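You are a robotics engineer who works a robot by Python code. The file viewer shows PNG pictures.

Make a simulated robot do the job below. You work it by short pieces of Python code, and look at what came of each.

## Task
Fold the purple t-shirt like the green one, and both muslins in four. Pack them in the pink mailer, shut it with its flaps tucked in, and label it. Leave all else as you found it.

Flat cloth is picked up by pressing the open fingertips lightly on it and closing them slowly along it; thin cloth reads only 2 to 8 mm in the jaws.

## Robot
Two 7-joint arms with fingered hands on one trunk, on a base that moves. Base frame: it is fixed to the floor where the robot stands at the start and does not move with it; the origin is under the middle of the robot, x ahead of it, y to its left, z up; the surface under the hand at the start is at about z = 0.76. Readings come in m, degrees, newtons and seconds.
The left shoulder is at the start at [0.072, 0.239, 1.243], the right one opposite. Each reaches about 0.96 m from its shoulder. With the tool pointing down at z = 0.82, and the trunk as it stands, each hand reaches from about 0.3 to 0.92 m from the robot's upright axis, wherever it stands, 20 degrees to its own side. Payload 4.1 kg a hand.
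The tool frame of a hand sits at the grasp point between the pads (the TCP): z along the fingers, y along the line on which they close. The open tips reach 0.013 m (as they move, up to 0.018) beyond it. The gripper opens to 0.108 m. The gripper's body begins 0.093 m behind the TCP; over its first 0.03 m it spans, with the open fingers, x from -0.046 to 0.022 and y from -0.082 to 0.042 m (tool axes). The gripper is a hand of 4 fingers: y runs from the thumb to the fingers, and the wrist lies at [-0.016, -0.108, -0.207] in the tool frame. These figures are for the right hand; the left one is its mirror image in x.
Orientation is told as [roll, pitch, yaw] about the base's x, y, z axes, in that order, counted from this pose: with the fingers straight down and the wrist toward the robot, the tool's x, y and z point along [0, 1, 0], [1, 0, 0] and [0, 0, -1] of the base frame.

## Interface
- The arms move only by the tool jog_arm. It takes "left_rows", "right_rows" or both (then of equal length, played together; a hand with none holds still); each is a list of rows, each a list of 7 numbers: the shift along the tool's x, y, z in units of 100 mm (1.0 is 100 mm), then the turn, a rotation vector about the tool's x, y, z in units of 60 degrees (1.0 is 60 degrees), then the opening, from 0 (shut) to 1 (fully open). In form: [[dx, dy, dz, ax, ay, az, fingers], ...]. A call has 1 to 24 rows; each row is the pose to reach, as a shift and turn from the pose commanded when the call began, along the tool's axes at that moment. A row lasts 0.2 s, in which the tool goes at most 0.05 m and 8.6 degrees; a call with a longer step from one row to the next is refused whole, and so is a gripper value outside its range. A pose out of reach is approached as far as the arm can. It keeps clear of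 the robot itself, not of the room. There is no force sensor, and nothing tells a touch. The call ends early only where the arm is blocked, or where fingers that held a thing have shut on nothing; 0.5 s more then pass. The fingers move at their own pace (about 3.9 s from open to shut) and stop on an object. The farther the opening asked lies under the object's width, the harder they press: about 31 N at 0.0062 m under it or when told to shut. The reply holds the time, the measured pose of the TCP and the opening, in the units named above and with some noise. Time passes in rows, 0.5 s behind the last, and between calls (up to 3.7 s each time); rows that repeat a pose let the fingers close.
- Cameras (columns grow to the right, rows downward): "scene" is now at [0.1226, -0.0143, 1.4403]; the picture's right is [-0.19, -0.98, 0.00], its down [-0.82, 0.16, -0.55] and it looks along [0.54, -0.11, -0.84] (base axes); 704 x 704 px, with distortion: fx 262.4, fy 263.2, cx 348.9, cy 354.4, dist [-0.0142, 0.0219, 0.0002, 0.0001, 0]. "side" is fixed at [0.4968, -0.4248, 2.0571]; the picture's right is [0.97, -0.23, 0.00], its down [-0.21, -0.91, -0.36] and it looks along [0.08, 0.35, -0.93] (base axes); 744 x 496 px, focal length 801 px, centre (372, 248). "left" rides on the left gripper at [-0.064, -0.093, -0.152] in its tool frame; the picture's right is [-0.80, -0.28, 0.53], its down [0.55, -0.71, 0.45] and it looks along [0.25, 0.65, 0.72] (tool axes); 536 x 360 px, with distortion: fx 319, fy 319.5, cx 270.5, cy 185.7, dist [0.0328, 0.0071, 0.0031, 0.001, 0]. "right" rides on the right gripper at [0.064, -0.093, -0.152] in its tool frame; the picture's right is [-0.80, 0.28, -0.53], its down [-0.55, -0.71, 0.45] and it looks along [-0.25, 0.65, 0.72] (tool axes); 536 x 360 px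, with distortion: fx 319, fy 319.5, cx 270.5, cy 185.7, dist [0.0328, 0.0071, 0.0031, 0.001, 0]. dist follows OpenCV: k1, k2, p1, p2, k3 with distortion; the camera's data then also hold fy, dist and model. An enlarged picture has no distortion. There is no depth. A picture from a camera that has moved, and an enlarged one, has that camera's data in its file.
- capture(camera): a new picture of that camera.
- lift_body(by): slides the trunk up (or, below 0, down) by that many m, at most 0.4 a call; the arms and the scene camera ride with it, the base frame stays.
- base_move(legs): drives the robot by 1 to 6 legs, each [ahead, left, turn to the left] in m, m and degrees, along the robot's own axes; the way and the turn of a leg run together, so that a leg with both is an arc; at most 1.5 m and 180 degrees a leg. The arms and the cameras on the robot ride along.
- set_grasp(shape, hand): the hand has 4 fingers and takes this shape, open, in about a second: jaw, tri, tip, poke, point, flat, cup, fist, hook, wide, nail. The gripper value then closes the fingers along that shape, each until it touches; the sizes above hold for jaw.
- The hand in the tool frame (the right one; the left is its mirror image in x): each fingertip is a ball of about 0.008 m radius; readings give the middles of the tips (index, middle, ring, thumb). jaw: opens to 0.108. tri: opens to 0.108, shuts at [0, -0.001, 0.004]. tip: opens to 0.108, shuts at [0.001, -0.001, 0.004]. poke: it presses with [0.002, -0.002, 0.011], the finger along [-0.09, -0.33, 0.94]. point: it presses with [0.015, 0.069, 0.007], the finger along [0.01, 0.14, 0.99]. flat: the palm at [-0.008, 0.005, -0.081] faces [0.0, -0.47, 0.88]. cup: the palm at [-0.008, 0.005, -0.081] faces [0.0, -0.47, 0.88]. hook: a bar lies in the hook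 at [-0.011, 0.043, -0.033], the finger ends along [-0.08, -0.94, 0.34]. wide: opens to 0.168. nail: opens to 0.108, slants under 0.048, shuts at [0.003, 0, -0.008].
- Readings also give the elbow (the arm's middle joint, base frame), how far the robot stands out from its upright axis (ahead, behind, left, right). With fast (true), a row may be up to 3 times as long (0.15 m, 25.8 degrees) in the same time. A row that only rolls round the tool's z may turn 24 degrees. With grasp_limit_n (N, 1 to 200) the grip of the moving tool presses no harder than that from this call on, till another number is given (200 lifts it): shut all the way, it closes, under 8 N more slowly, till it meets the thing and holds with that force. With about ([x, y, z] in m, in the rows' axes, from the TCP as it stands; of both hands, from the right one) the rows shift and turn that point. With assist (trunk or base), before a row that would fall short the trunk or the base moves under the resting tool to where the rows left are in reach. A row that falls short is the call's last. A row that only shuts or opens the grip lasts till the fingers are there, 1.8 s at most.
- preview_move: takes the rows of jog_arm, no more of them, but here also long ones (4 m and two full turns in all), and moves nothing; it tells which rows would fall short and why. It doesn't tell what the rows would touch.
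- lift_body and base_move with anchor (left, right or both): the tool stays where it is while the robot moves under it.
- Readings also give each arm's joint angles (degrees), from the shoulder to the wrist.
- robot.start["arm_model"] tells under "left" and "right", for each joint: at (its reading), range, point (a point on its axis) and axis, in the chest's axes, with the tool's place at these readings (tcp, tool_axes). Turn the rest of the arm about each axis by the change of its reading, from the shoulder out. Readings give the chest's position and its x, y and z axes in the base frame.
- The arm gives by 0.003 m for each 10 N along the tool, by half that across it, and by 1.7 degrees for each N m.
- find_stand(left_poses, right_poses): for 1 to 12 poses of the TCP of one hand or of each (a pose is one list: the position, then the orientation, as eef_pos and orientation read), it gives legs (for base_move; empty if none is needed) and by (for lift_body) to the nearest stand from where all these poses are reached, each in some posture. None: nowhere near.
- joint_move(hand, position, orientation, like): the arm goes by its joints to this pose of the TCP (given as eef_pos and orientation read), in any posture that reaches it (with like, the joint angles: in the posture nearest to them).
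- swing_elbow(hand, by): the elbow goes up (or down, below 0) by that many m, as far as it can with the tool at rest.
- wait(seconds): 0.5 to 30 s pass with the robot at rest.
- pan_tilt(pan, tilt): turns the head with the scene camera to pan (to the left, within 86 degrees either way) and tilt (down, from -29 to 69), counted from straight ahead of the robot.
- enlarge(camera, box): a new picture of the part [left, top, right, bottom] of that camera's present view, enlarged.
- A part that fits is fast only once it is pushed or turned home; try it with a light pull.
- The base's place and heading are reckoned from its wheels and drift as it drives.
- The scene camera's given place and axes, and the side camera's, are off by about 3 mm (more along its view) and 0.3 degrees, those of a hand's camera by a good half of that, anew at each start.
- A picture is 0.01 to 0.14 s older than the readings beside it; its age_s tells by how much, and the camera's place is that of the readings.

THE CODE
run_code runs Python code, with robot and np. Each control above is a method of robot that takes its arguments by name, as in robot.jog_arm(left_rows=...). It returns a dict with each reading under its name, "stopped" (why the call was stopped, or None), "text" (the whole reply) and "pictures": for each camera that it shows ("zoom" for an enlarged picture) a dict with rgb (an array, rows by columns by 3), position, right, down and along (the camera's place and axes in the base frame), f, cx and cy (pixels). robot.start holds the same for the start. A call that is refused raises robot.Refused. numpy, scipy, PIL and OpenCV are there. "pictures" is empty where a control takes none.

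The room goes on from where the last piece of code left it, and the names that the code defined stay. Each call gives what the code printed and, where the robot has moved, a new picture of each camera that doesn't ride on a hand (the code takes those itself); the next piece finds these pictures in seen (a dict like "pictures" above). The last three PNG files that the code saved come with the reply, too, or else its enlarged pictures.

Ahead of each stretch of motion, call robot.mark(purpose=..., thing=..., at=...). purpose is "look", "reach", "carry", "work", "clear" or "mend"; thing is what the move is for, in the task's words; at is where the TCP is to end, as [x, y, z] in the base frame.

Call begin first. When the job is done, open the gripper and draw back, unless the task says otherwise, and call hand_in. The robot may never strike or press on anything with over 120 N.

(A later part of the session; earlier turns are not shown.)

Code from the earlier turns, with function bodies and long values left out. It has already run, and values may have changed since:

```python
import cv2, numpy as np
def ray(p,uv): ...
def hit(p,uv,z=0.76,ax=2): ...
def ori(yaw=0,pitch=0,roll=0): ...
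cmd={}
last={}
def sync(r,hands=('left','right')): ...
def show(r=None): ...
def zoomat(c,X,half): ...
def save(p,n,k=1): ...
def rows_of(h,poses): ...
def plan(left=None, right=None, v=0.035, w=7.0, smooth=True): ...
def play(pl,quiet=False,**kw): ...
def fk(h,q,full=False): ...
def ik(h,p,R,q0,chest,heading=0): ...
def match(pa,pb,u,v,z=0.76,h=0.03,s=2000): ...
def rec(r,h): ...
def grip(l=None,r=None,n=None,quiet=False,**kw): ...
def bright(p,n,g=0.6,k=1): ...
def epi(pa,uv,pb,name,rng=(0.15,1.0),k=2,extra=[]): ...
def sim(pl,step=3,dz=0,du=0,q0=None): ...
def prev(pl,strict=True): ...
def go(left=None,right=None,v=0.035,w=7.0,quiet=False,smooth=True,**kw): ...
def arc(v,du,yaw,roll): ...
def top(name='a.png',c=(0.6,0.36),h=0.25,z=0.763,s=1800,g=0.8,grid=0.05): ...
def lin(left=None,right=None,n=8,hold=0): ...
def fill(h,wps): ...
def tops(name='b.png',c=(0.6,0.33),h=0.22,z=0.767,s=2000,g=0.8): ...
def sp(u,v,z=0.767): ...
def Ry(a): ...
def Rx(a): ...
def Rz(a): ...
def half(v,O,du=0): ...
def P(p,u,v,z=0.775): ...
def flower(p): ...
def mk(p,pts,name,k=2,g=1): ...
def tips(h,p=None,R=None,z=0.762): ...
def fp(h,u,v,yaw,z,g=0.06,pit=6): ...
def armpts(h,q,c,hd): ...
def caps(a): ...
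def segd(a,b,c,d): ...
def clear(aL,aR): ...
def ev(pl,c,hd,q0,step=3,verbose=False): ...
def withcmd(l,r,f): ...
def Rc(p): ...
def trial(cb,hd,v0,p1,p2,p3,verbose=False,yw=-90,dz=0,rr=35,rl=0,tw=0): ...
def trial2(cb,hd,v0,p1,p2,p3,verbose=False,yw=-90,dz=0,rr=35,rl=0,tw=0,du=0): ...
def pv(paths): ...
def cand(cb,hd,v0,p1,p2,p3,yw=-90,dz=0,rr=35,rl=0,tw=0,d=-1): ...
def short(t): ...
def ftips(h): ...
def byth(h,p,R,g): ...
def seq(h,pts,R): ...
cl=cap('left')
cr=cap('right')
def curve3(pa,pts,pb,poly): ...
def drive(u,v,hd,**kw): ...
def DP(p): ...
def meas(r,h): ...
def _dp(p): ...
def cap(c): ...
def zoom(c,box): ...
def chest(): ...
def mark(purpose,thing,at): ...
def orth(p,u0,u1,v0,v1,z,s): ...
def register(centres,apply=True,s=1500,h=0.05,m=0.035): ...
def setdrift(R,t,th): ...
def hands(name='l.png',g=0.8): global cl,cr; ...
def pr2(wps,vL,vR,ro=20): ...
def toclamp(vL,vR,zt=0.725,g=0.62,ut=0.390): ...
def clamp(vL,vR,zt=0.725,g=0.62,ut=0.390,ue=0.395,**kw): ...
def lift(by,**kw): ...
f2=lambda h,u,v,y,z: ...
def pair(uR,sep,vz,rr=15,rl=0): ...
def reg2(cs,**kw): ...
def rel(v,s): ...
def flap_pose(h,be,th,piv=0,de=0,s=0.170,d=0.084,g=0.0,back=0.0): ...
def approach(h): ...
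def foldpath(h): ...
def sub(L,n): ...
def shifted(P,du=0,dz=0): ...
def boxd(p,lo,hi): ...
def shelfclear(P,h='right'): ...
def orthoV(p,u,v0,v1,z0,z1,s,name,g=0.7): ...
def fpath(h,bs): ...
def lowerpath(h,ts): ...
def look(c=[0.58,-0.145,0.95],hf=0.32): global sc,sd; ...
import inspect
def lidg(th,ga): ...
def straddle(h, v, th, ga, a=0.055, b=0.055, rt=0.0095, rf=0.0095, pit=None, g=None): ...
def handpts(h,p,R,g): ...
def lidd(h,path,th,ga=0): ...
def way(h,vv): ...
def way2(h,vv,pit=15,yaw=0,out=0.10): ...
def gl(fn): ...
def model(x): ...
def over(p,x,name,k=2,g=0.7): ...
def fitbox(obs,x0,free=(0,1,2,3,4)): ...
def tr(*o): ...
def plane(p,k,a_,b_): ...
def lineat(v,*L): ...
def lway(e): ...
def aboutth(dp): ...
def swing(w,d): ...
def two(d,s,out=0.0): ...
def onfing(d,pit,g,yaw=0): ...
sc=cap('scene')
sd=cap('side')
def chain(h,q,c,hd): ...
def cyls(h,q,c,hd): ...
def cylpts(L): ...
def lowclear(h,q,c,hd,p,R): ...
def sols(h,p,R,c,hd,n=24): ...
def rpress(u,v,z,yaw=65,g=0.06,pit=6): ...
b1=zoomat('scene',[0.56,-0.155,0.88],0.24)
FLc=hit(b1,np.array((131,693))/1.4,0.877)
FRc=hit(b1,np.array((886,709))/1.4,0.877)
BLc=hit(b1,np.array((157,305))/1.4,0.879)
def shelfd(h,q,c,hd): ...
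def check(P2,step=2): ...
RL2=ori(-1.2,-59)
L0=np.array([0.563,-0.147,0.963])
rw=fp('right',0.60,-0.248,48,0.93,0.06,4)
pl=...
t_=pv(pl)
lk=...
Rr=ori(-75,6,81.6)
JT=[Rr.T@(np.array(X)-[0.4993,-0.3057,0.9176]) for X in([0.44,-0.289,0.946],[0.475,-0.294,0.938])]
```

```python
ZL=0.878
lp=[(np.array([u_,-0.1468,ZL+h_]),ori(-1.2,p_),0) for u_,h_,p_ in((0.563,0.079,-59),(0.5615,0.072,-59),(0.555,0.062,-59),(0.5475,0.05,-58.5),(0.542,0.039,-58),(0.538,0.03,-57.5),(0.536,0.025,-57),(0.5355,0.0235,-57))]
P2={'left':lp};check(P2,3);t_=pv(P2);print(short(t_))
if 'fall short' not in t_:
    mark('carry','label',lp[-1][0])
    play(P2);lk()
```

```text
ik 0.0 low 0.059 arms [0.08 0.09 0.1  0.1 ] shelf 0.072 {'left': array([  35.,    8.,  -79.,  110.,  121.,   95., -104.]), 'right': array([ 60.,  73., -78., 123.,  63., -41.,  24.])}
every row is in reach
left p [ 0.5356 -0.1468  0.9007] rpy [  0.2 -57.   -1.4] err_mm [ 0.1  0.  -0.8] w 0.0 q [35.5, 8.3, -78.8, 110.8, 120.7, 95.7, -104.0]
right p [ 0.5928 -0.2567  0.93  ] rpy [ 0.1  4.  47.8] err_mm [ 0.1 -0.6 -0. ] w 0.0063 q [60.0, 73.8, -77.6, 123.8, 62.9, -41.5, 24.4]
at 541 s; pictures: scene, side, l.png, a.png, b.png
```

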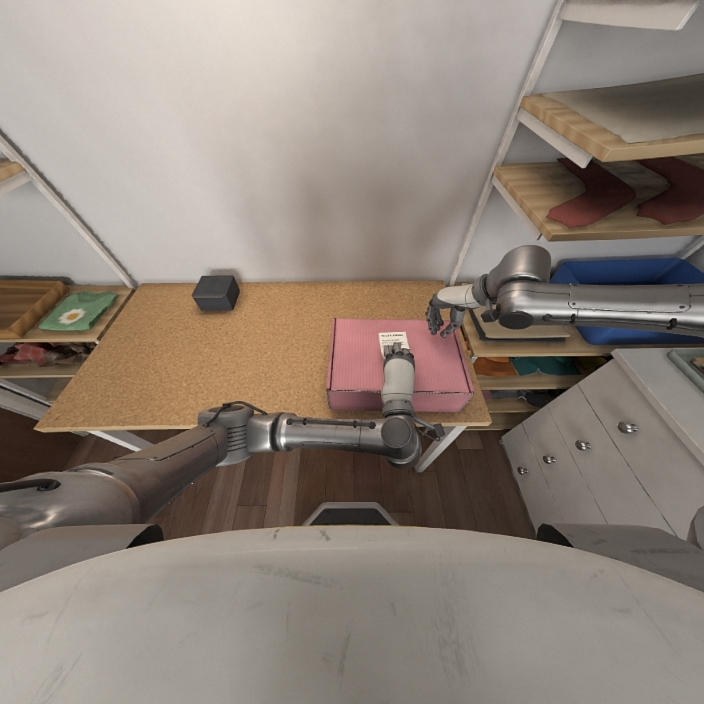

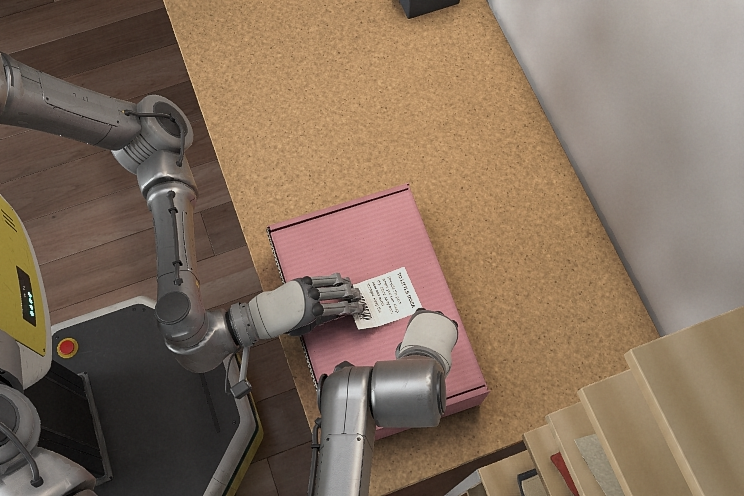

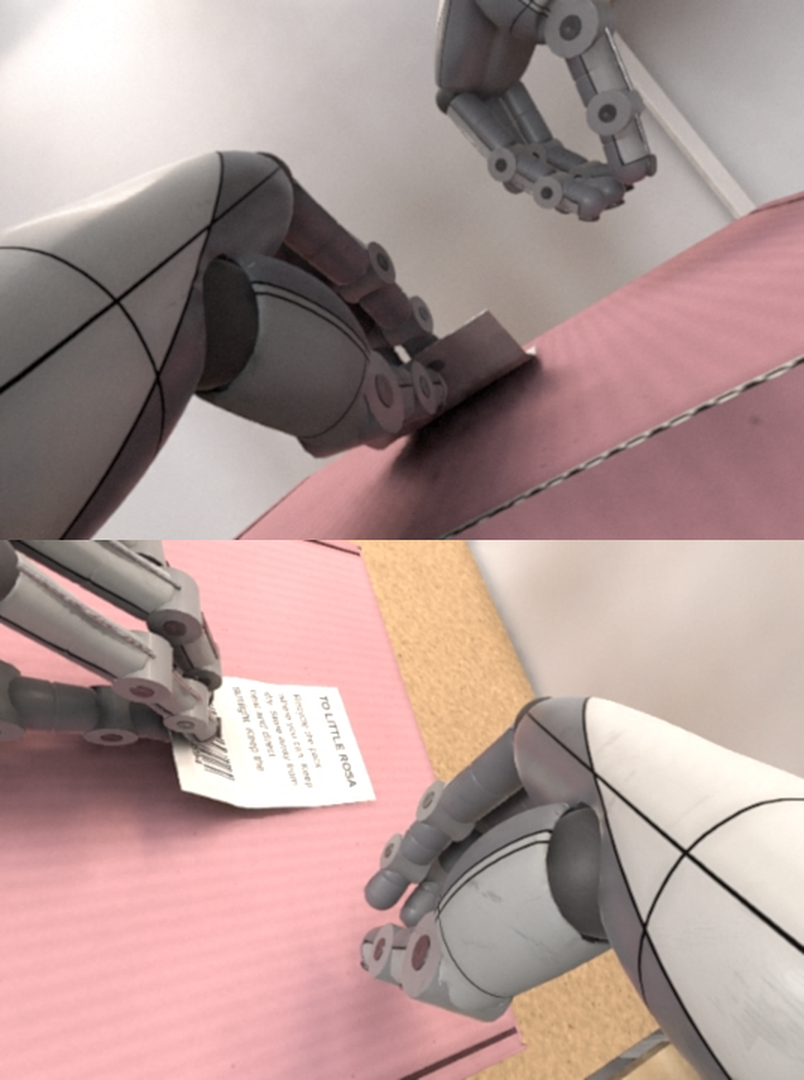

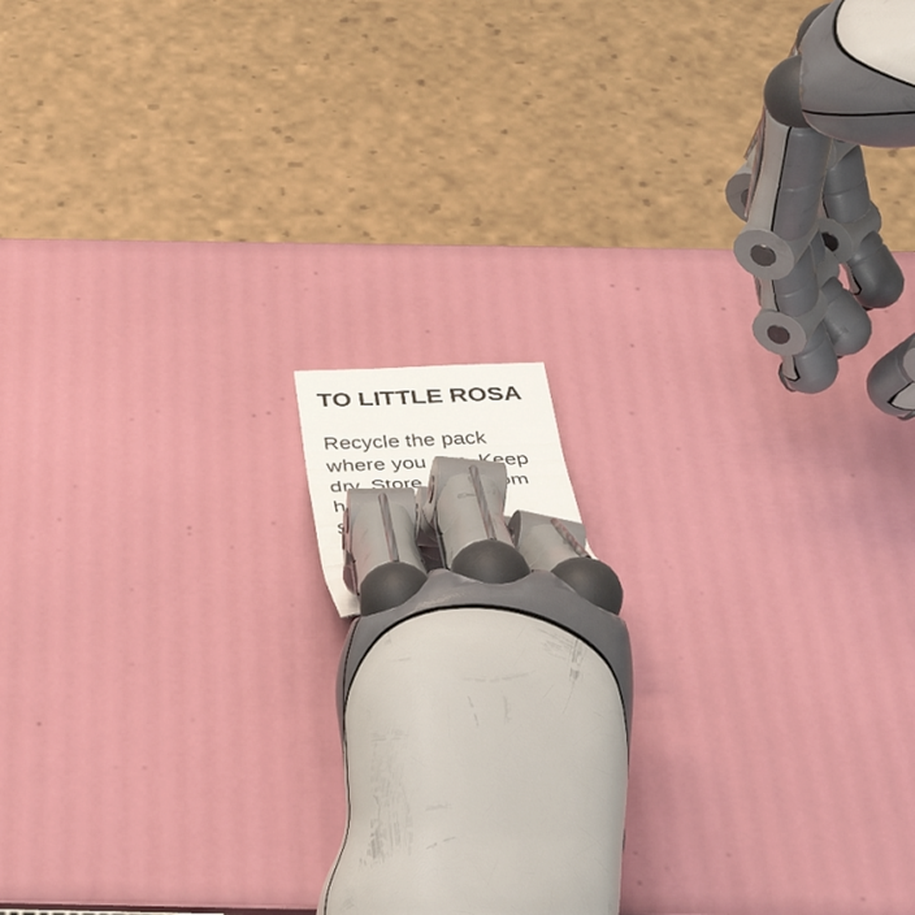

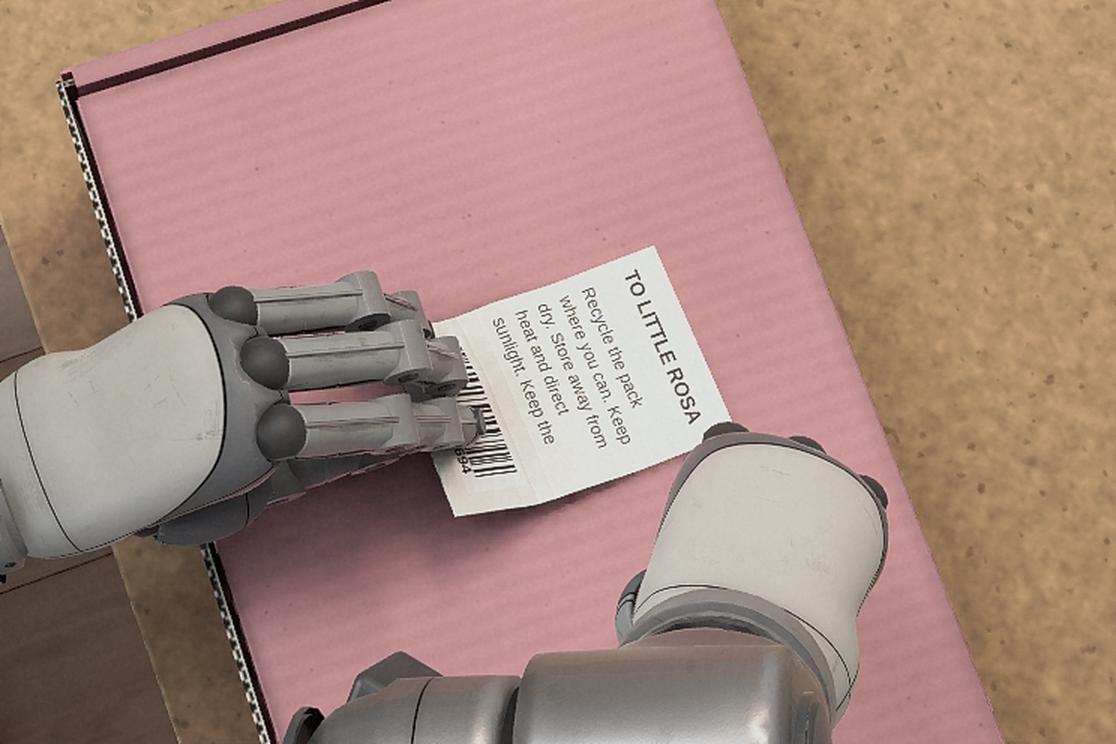

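```python
A_=tr((cr,1.5,(339,147)),(sc,1.3,(294,371)),(sd,1.5,(654,246)));B_=tr((cr,1.5,(375,260)),(sc,1.3,(543,362)));print(A_,B_)
K_=tr((cr,1.5,(245,268)),(sd,1.5,(541,503)));print(K_)
ZL=round((A_[0][2]+B_[0][2])/2-0.0005,4);print(ZL)
assert 0.874<ZL<0.882
w1=fp('right',0.609,-0.175,48,ZL+0.036,0.06,4);w2=fp('right',0.612,-0.150,48,ZL+0.02,0.06,4);w3=fp('right',0.612,-0.149,48,ZL+0.0125,0.06,4);w4=fp('right',0.612,-0.149,48,ZL+0.0105,0.06,4)
pl=plan(right=[w1,w2],v=0.028);pl['right']+=[(np.array(w[0]),w[1],w[2]) for w in(w3,w4,w4)]
check(pl);t_=pv(pl);print(short(t_))
if 'fall short' not in t_:
    mark('work','label',w4[0])
    play(pl);lk();print(ftips('right'))
```

```text
(array([ 0.6318, -0.1094,  0.8799]), np.float64(0.0013)) (array([ 0.6346, -0.1846,  0.8798]), np.float64(0.0012))
(array([ 0.5584, -0.1876,  0.8878]), np.float64(0.0001))
0.8794
ik 0.0 low 0.061 arms [0.09 0.07 0.06 0.06 0.06] shelf 0.076 {'left': array([  35.,    8.,  -79.,  111.,  121.,   96., -104.]), 'right': array([ 59.,  58., -78., 118.,  51., -47.,  35.])}
every row is in reach
left p [ 0.5357 -0.1467  0.9008] rpy [  0.2 -57.   -1.5] err_mm [ 0.2  0.1 -0.7] w 0.0 q [35.5, 8.3, -78.8, 110.9, 120.7, 95.7, -104.1]
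right p [ 0.605  -0.157   0.8902] rpy [ 0.1  4.  47.8] err_mm [0.3 0.1 0.3] w 0.0066 q [59.3, 58.4, -79.0, 119.0, 50.3, -47.3, 36.4]
[[ 0.6047 -0.1444  0.885 ]
 [ 0.6199 -0.1553  0.8853]
 [ 0.6327 -0.1671  0.8887]
 [ 0.5965 -0.1669  0.8882]]
at 544 s; pictures: scene, side, l.png, a.png, b.png
```

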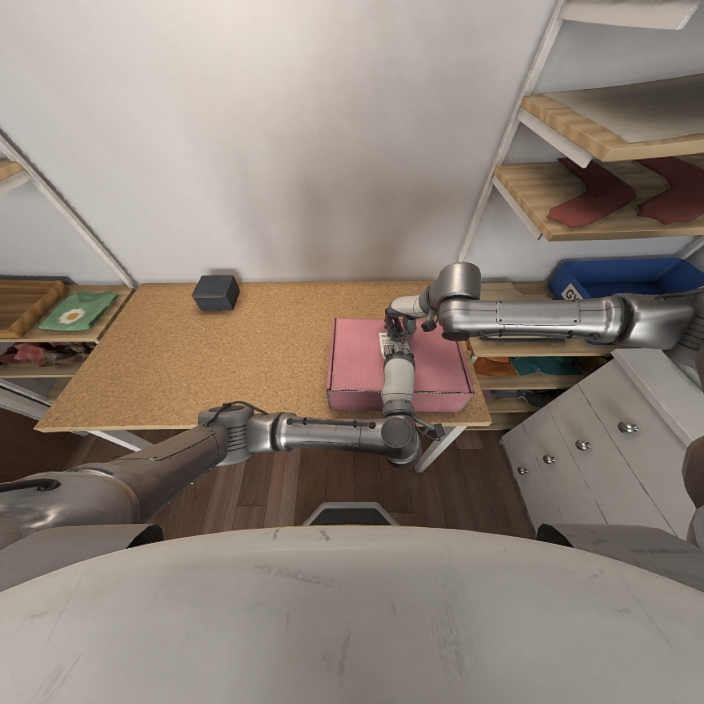

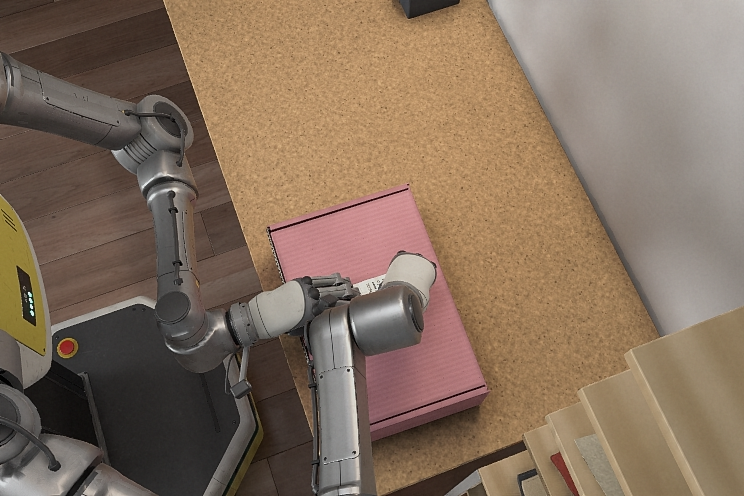

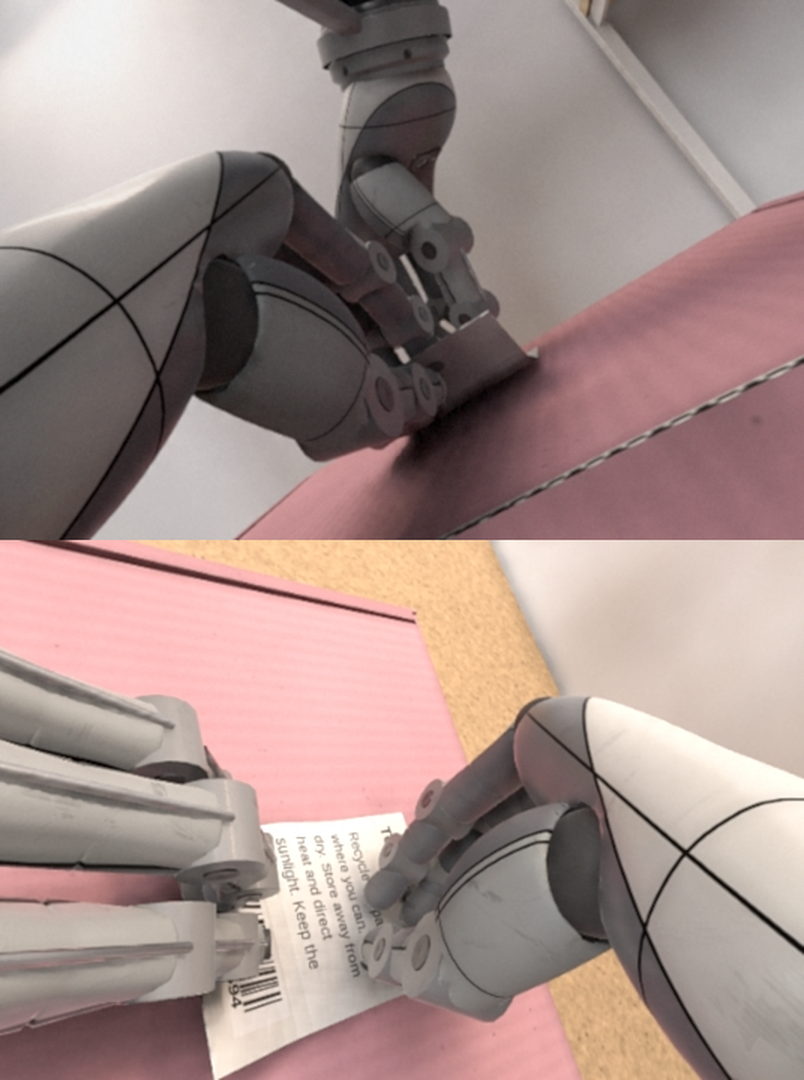

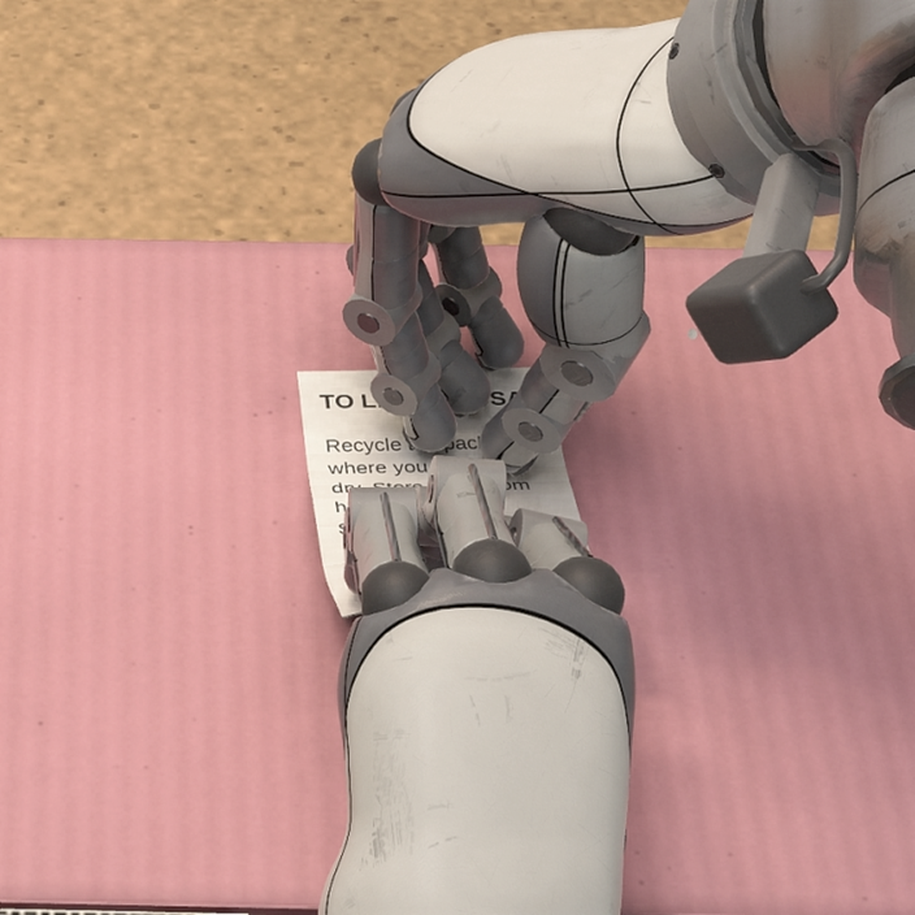

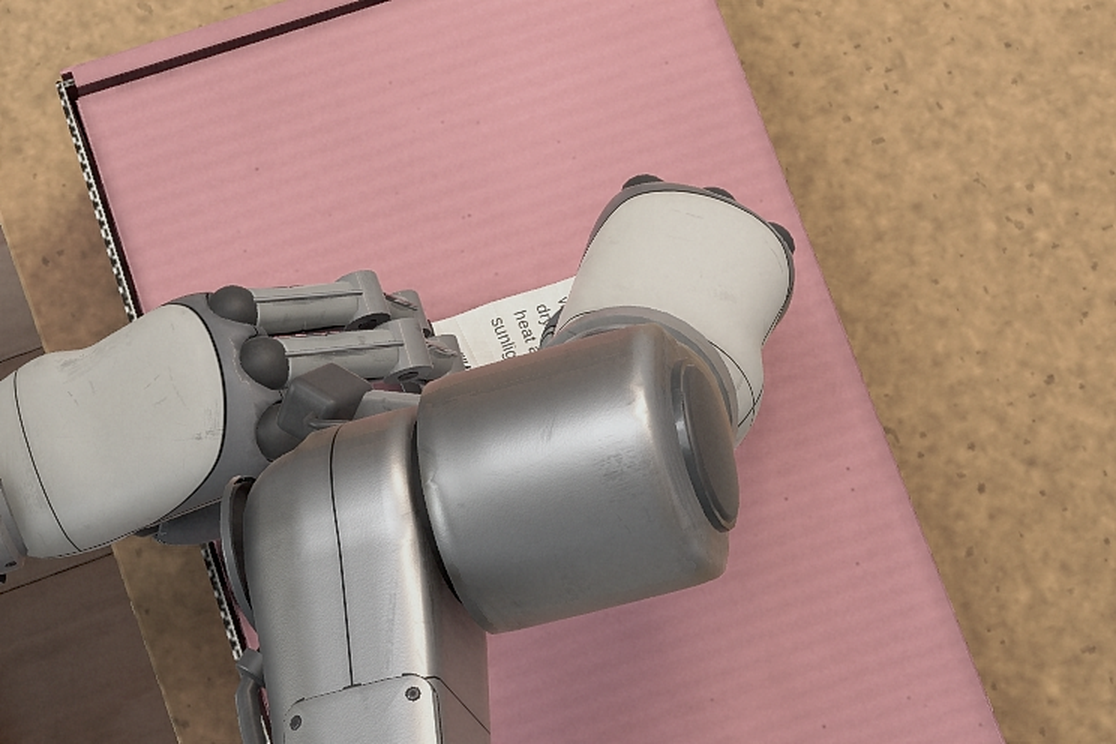

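```python
def errz(h):
    return (meas(last,h)[0]-cmd[h][0])[2]*1000
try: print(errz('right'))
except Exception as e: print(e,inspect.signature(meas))
pa,Ra,ga_=cmd['right']
mark('work','label',pa+[0,0,-0.0028])
play({'right':[(pa+[0,0,-0.0028],Ra,ga_)]*2});print(last['right_fingertips'])
z1=zoomat('scene',[0.452,0.015,0.877],0.045);bright(z1,'c.png',0.8,1)
sc=zoomat('scene',[0.58,-0.15,0.90],0.13);bright(sc,'a.png',0.8,1.3)
```

```text
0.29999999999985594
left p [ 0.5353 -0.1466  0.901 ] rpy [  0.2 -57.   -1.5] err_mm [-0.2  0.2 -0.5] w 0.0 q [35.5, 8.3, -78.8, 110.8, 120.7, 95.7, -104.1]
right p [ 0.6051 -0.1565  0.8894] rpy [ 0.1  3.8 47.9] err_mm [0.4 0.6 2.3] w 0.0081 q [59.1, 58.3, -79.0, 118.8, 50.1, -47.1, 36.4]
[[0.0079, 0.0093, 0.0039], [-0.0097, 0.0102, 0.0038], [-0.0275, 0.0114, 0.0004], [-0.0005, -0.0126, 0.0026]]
at 544 s; pictures: scene, side, c.png, a.png
```

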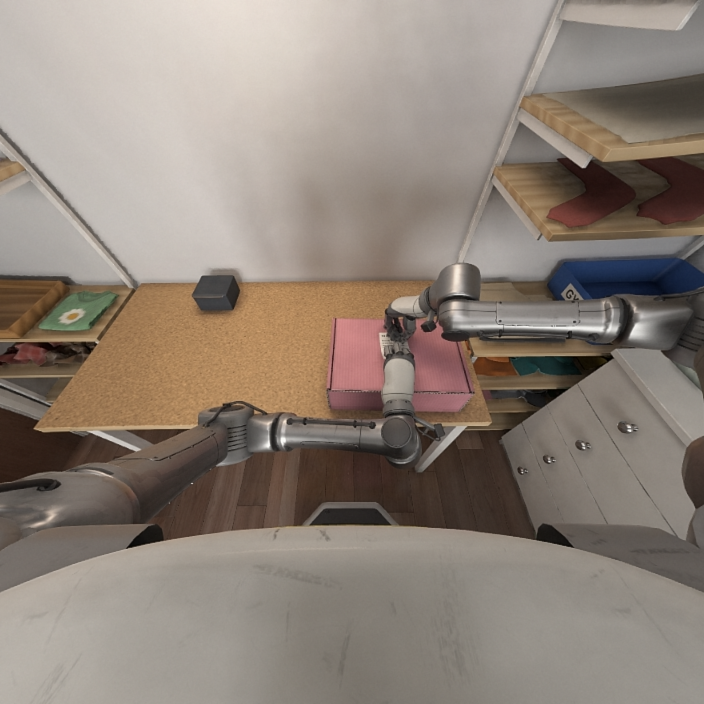

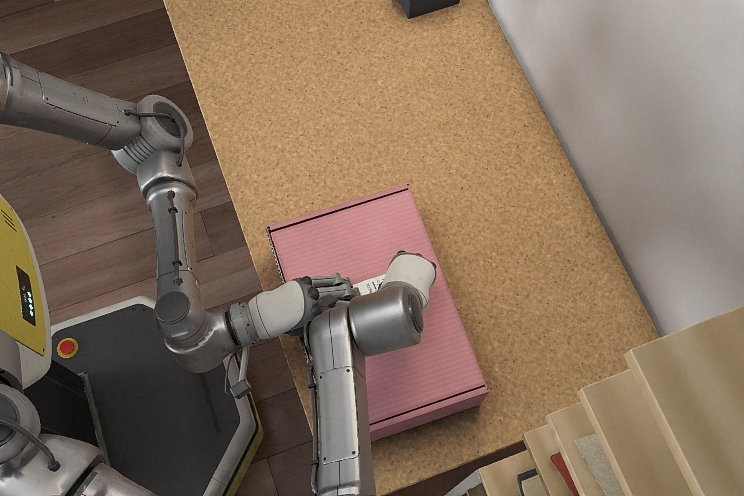

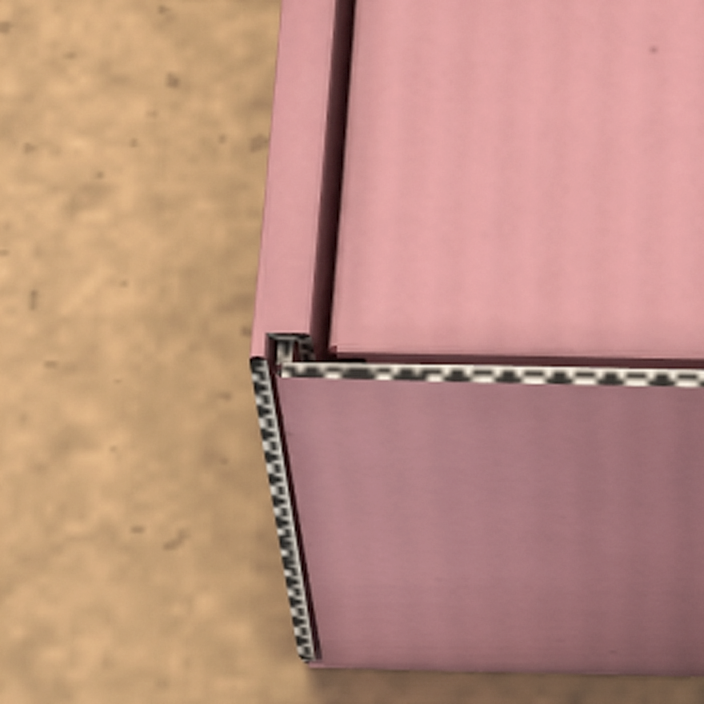

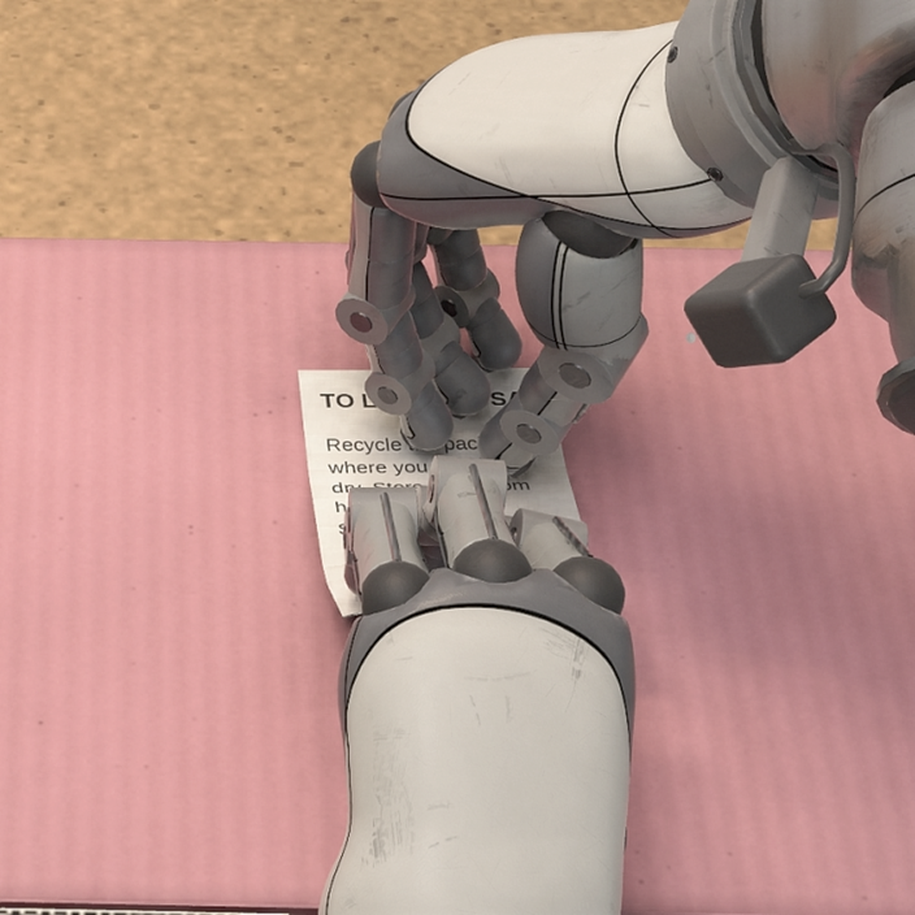

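```python
pa,Ra,_=cmd['left'];th0=pa+Ra@np.array([-0.001,-0.0075,0.003])
lp=[byth('left',th0+[du,0,dz],Ra,g_) for du,dz,g_ in((0,0,0.06),(0,-0.0005,0.11),(-0.002,-0.001,0.16),(-0.012,-0.001,0.2),(-0.028,0,0.22),(-0.042,0.003,0.22),(-0.05,0.008,0.22))]
P2={'left':lp};check(P2,3);t_=pv(P2);print(short(t_))
if 'fall short' not in t_:
    mark('clear','label',lp[-1][0])
    play(P2);lk()
```

```text
ik 0.0 low 0.059 arms [0.05 0.05 0.05] shelf 0.148 {'left': array([  34.,    7.,  -82.,  116.,  118.,  100., -109.]), 'right': array([ 59.,  58., -79., 118.,  50., -47.,  36.])}
every row is in reach
left p [ 0.492  -0.1476  0.9198] rpy [  0.2 -57.   -1.5] err_mm [-0.3  0.7 -0.2] w 0.0297 q [30.9, 7.1, -80.0, 116.9, 115.6, 97.5, -110.5]
right p [ 0.6047 -0.157   0.889 ] rpy [ 0.1  3.9 47.8] err_mm [0.  0.1 1.9] w 0.0075 q [59.0, 58.2, -79.0, 118.7, 50.0, -47.1, 36.3]
at 547 s; pictures: scene, side, l.png, a.png, b.png
```

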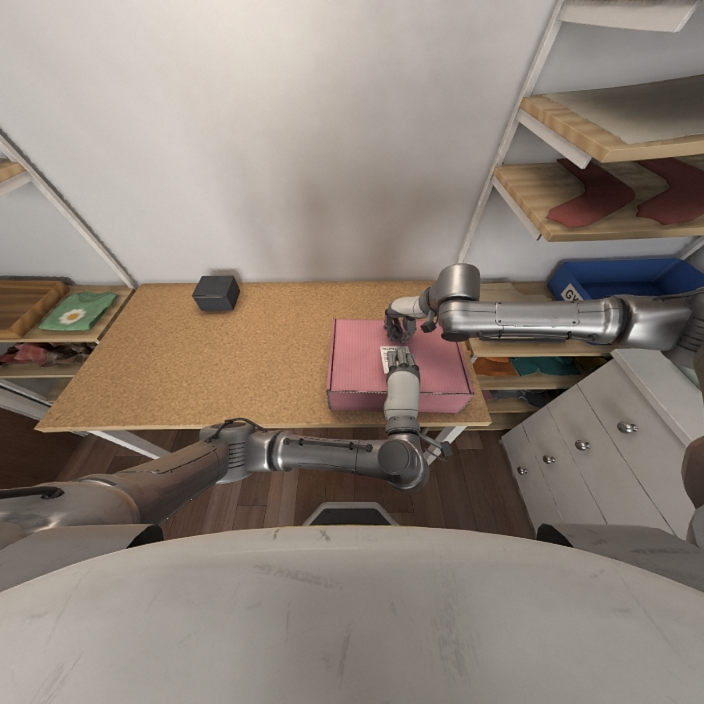

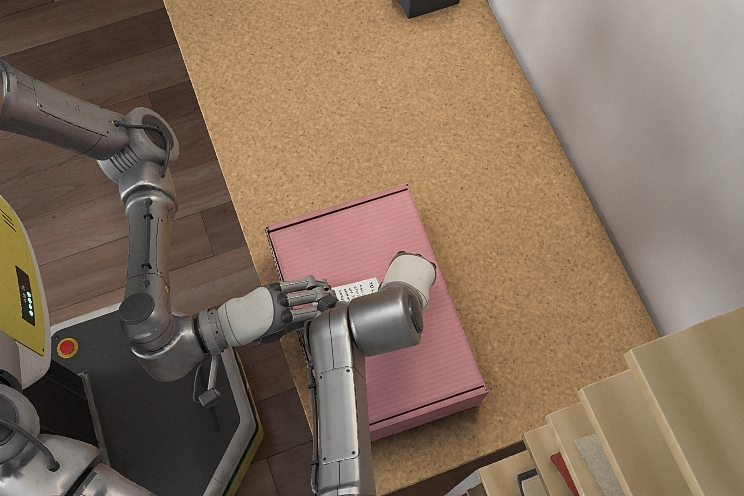

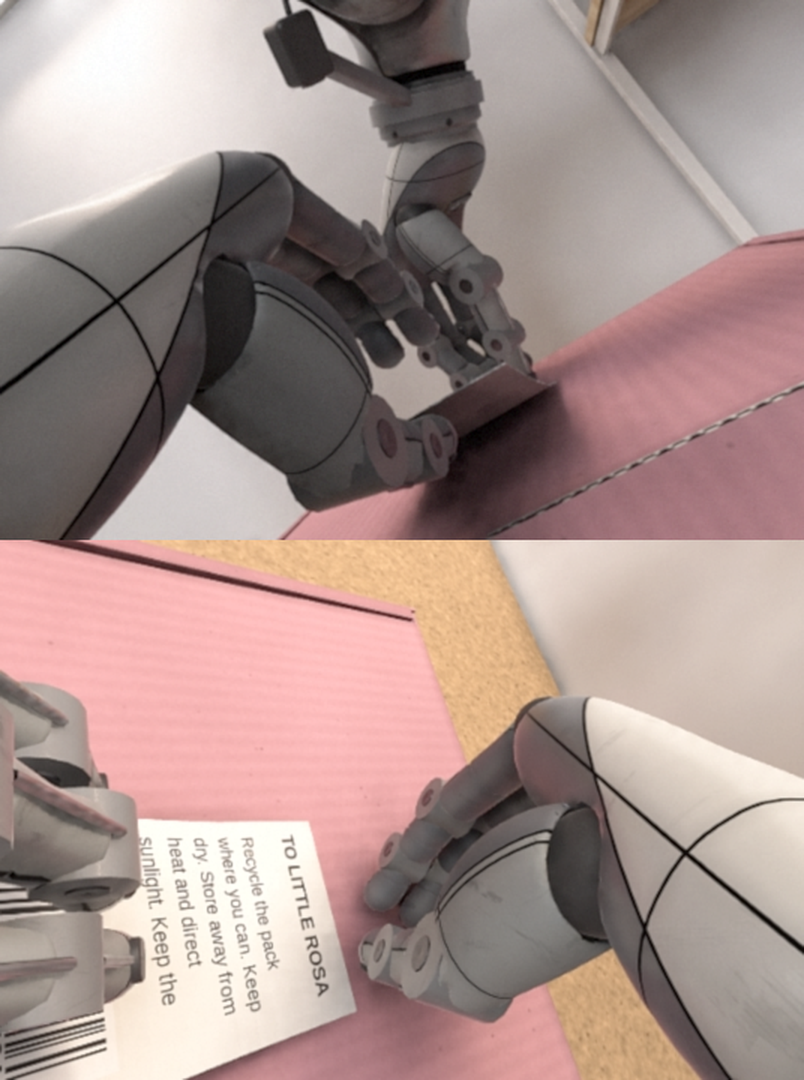

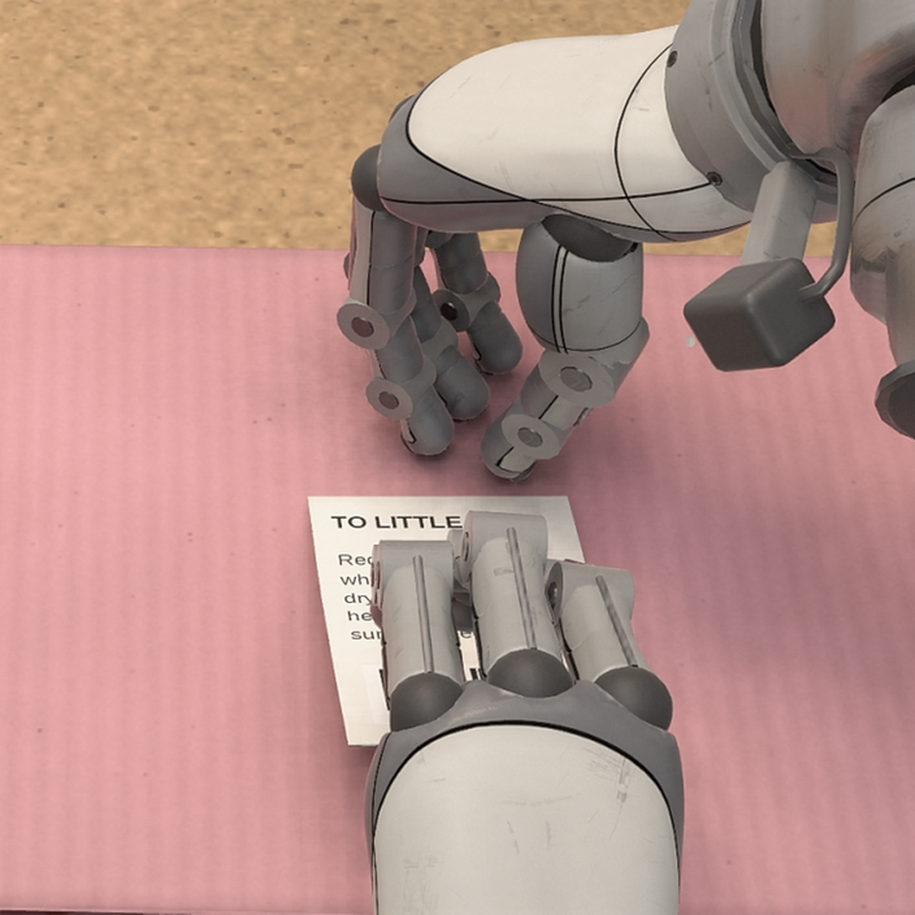

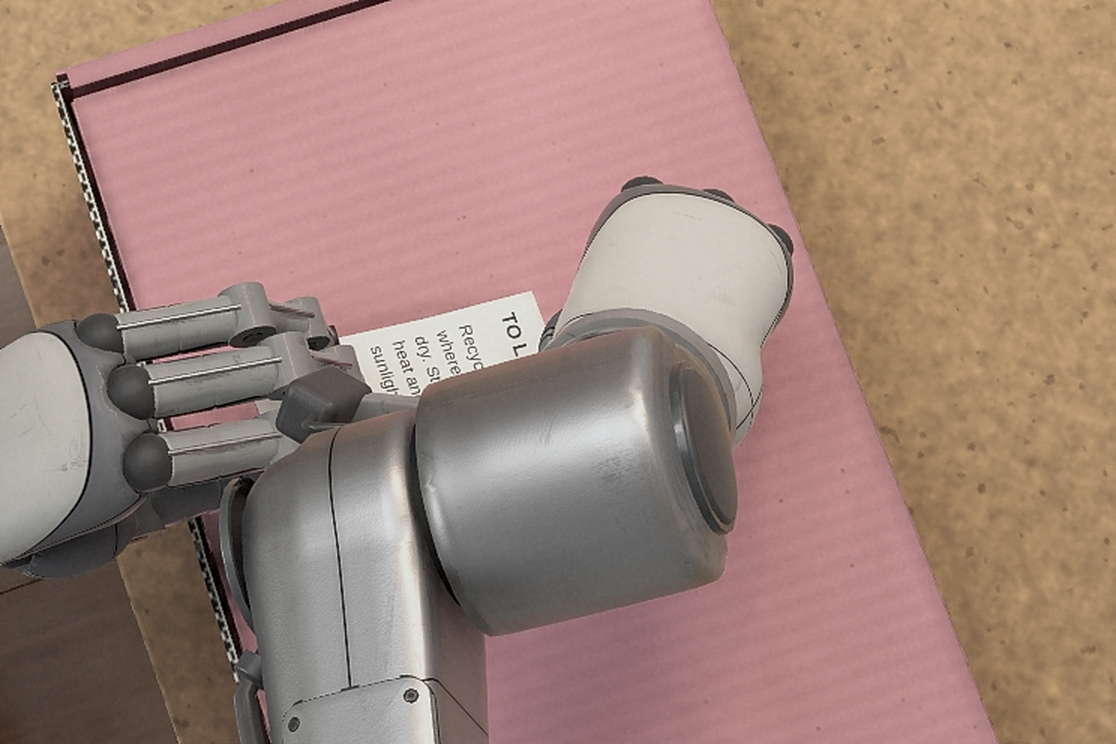

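```python
z2=zoom('left',[230,210,400,340]);bright(z2,'a.png',0.55,2)
z3=zoom('right',[0,160,260,360]);bright(z3,'b.png',1.0,2)
print(ftips('left'),last['left_fingertips'])
print('FL',tr((cr,1.5,(310,281)),(sc,1.3,(307,497)),(sd,1.5,(531,292))),'FR',tr((cr,1.5,(356,471)),(sc,1.3,(567,496))))
print('NL',hit(sc,np.array((347,744))/1.3,0.90),hit(sc,np.array((347,744))/1.3,0.91))
```

```text
[[ 0.5056 -0.1567  0.9343]
 [ 0.5069 -0.1396  0.9347]
 [ 0.5043 -0.1216  0.9367]
 [ 0.4795 -0.1465  0.8973]] [[-0.0082, 0.0193, 0.0035], [0.009, 0.0202, 0.0041], [0.0269, 0.0202, 0.0005], [0.0015, -0.026, 0.0016]]
FL (array([ 0.5839, -0.11  ,  0.8793]), np.float64(0.0014)) FR (array([ 0.5791, -0.1833,  0.8869]), np.float64(0.0004))
NL [ 0.4869 -0.1109  0.9   ] [ 0.4807 -0.1093  0.91  ]
at 547 s; pictures: a.png, b.png
```

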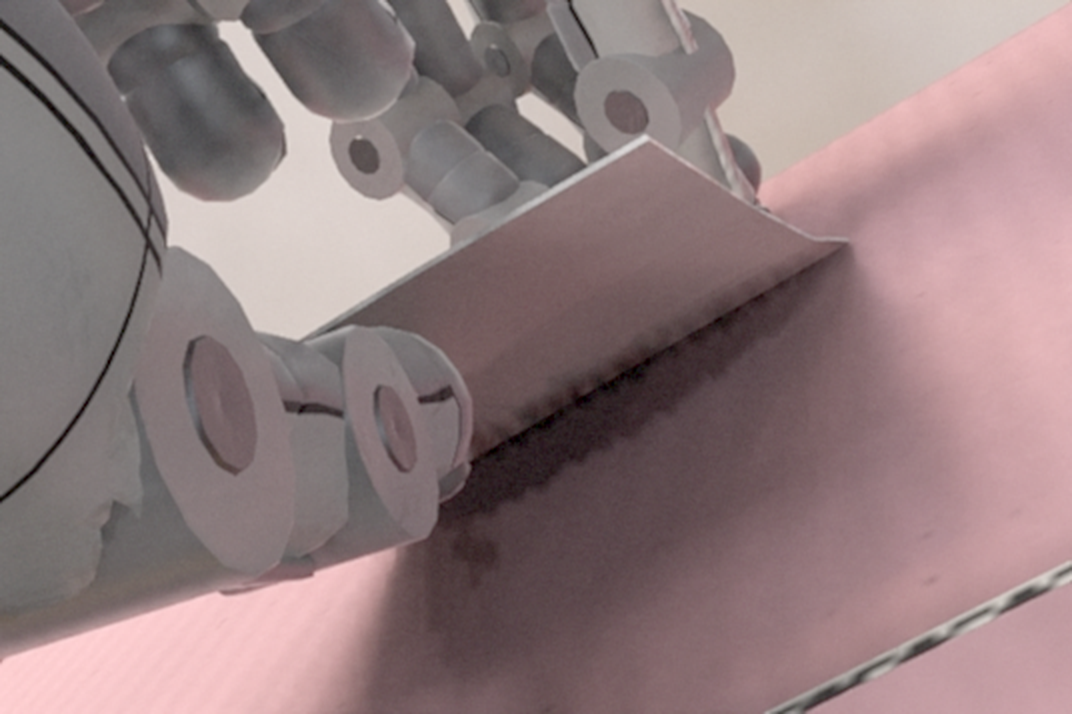

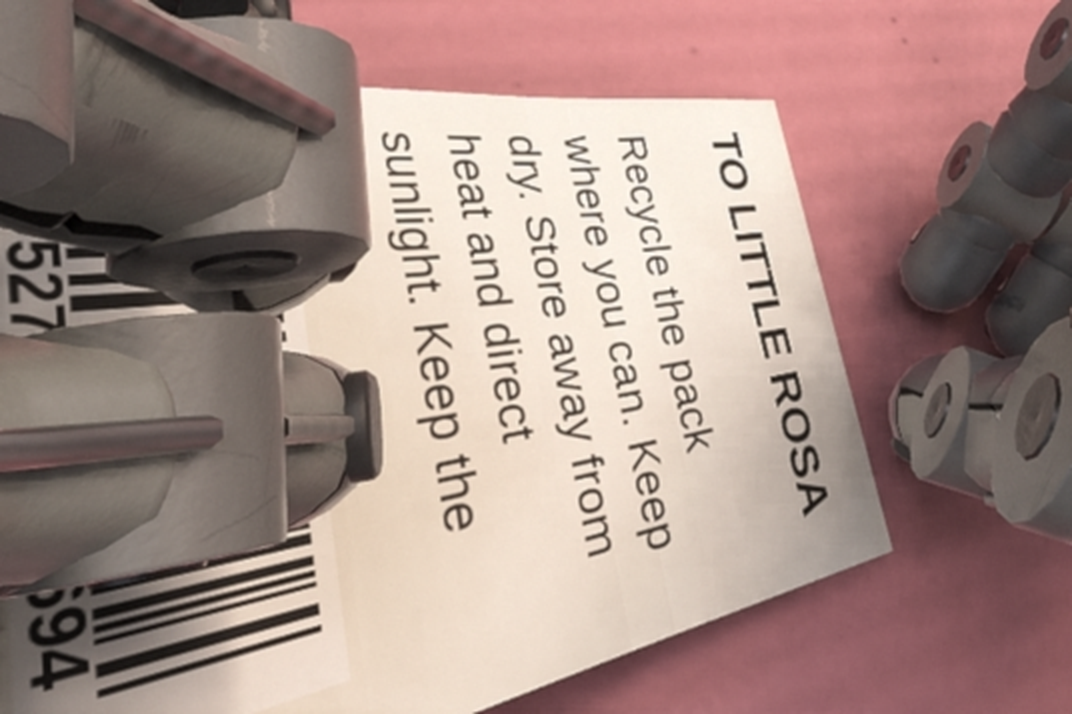

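```python
print('FR',tr((z3,2,(891,550)),(z2,2,(848,240))),tr((z3,2,(891,550)),(z2,2,(848,240)),(sc,1.3,(567,496))))
o_,v_=ray(z2,np.array((647,137))/2-0.5);print('NR ray at v=-0.187',o_+v_*(-0.187-o_[1])/v_[1])
o_,v_=ray(z2,np.array((810,237))/2-0.5);print('K2 ray',o_+v_*(-0.186-o_[1])/v_[1])
print('near edge',lineat(-0.147,(z2,2,(310,335),(647,137)),(sc,1.3,(347,744),(375,745))))
s2=zoomat('scene',[0.53,-0.125,0.89],0.065);bright(s2,'a.png',1,1.3)
s3=zoomat('side',[0.52,-0.14,0.89],0.07);bright(s3,'b.png',0.9,1.5)
```

```text
FR (array([ 0.5855, -0.184 ,  0.8762]), np.float64(0.0003)) (array([ 0.586 , -0.1845,  0.8767]), np.float64(0.0016))
NR ray at v=-0.187 [ 0.4532 -0.187   0.9138]
K2 ray [ 0.5221 -0.186   0.8898]
near edge (array([0.4777, 0.9125]), array([-0., -0.]))
at 547 s; pictures: a.png, b.png
```

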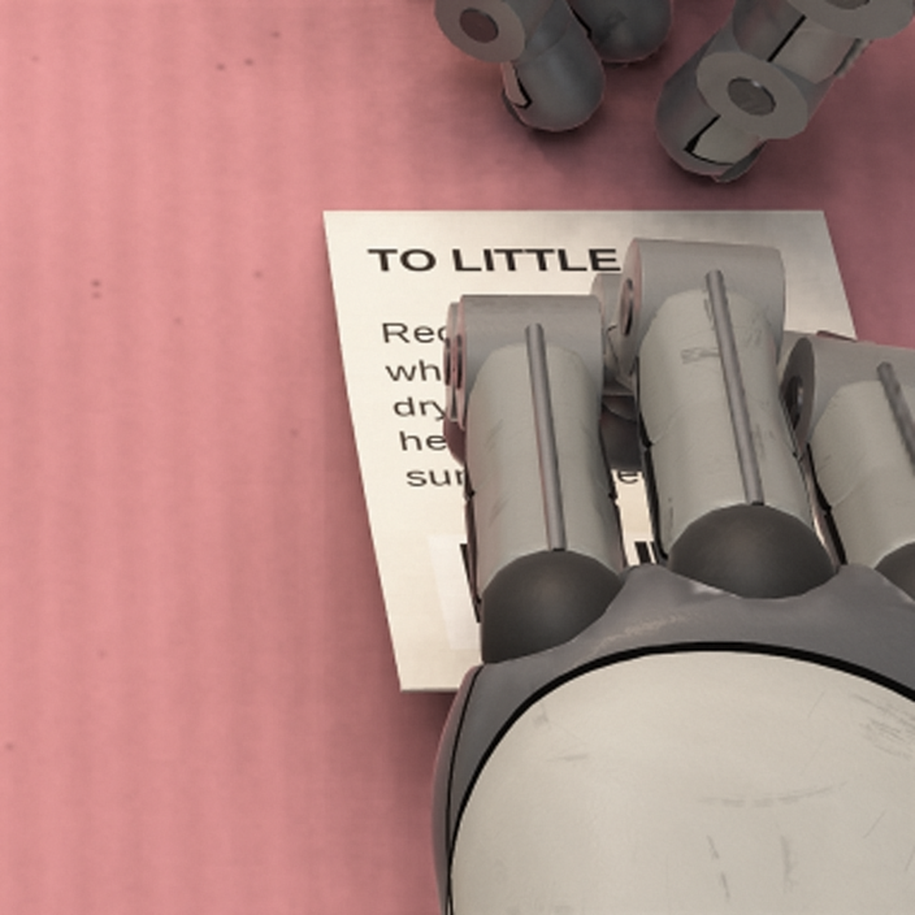

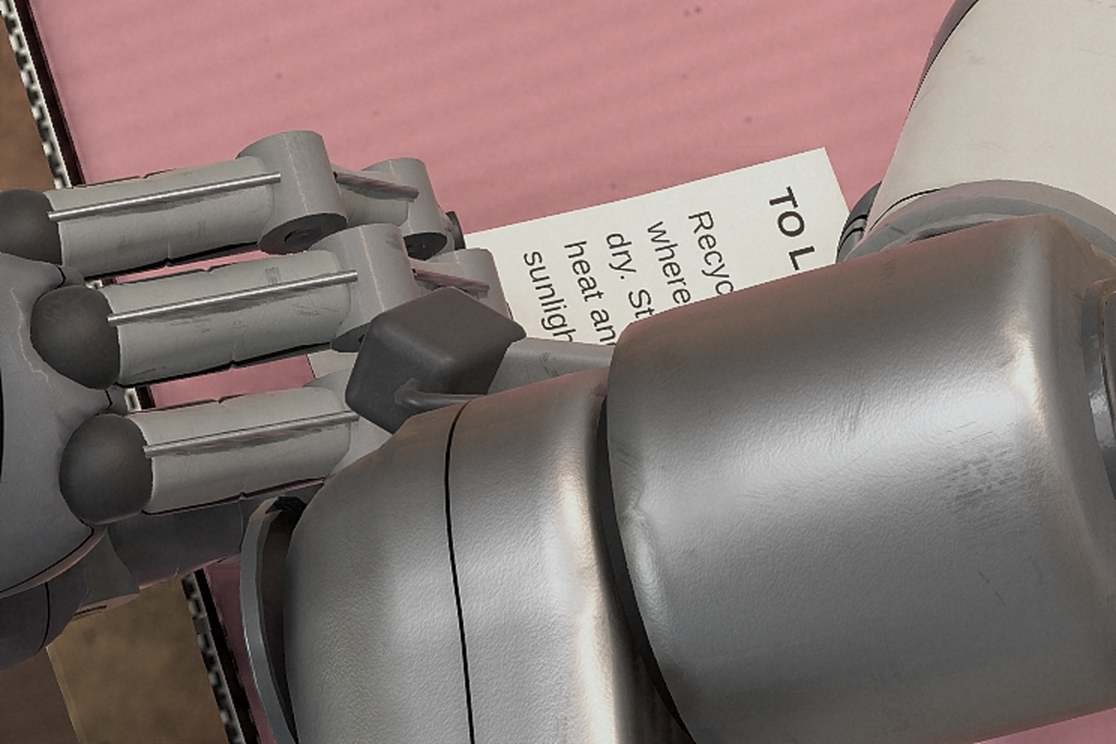

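```python
pr_,Rr_,gr_=cmd['right'];pa,Ra,gl_=cmd['left']
rp=[(pr_+[0,0,dz],Rr_,gr_) for dz in(0.008,0.02,0.028,0.03,0.03,0.03,0.03)]
lp=[(pa+[du,0,dz],Ra,gl_) for du,dz in((0,0),(0.003,0),(0.012,0),(0.024,-0.001),(0.036,-0.002),(0.044,-0.003),(0.047,-0.003))]
P2={'left':lp,'right':rp};check(P2,3);t_=pv(P2);print(short(t_))
if 'fall short' not in t_:
    mark('mend','label',lp[-1][0])
    play(P2);lk();print(ftips('left'))
    z2=zoom('left',[230,210,400,340]);bright(z2,'b.png',0.55,2)
```

```text
ik 0.0 low 0.062 arms [0.06 0.07 0.05] shelf 0.147 {'left': array([  34.,    8.,  -75.,  112.,  120.,   93., -107.]), 'right': array([ 62.,  60., -78., 120.,  54., -48.,  36.])}
every row is in reach
left p [ 0.5394 -0.1476  0.9163] rpy [  0.2 -57.   -1.4] err_mm [ 0.1  0.6 -0.7] w 0.0243 q [33.2, 7.8, -75.4, 112.5, 119.8, 92.8, -107.6]
right p [ 0.6045 -0.1574  0.9174] rpy [ 0.1  4.  47.8] err_mm [-0.2 -0.2  0.3] w 0.0078 q [61.6, 59.9, -77.9, 121.1, 53.3, -48.9, 36.3]
[[ 0.5526 -0.1567  0.9313]
 [ 0.5539 -0.1396  0.9317]
 [ 0.5513 -0.1216  0.9337]
 [ 0.5304 -0.1473  0.8975]]
at 549 s; pictures: scene, side, l.png, a.png, b.png
```

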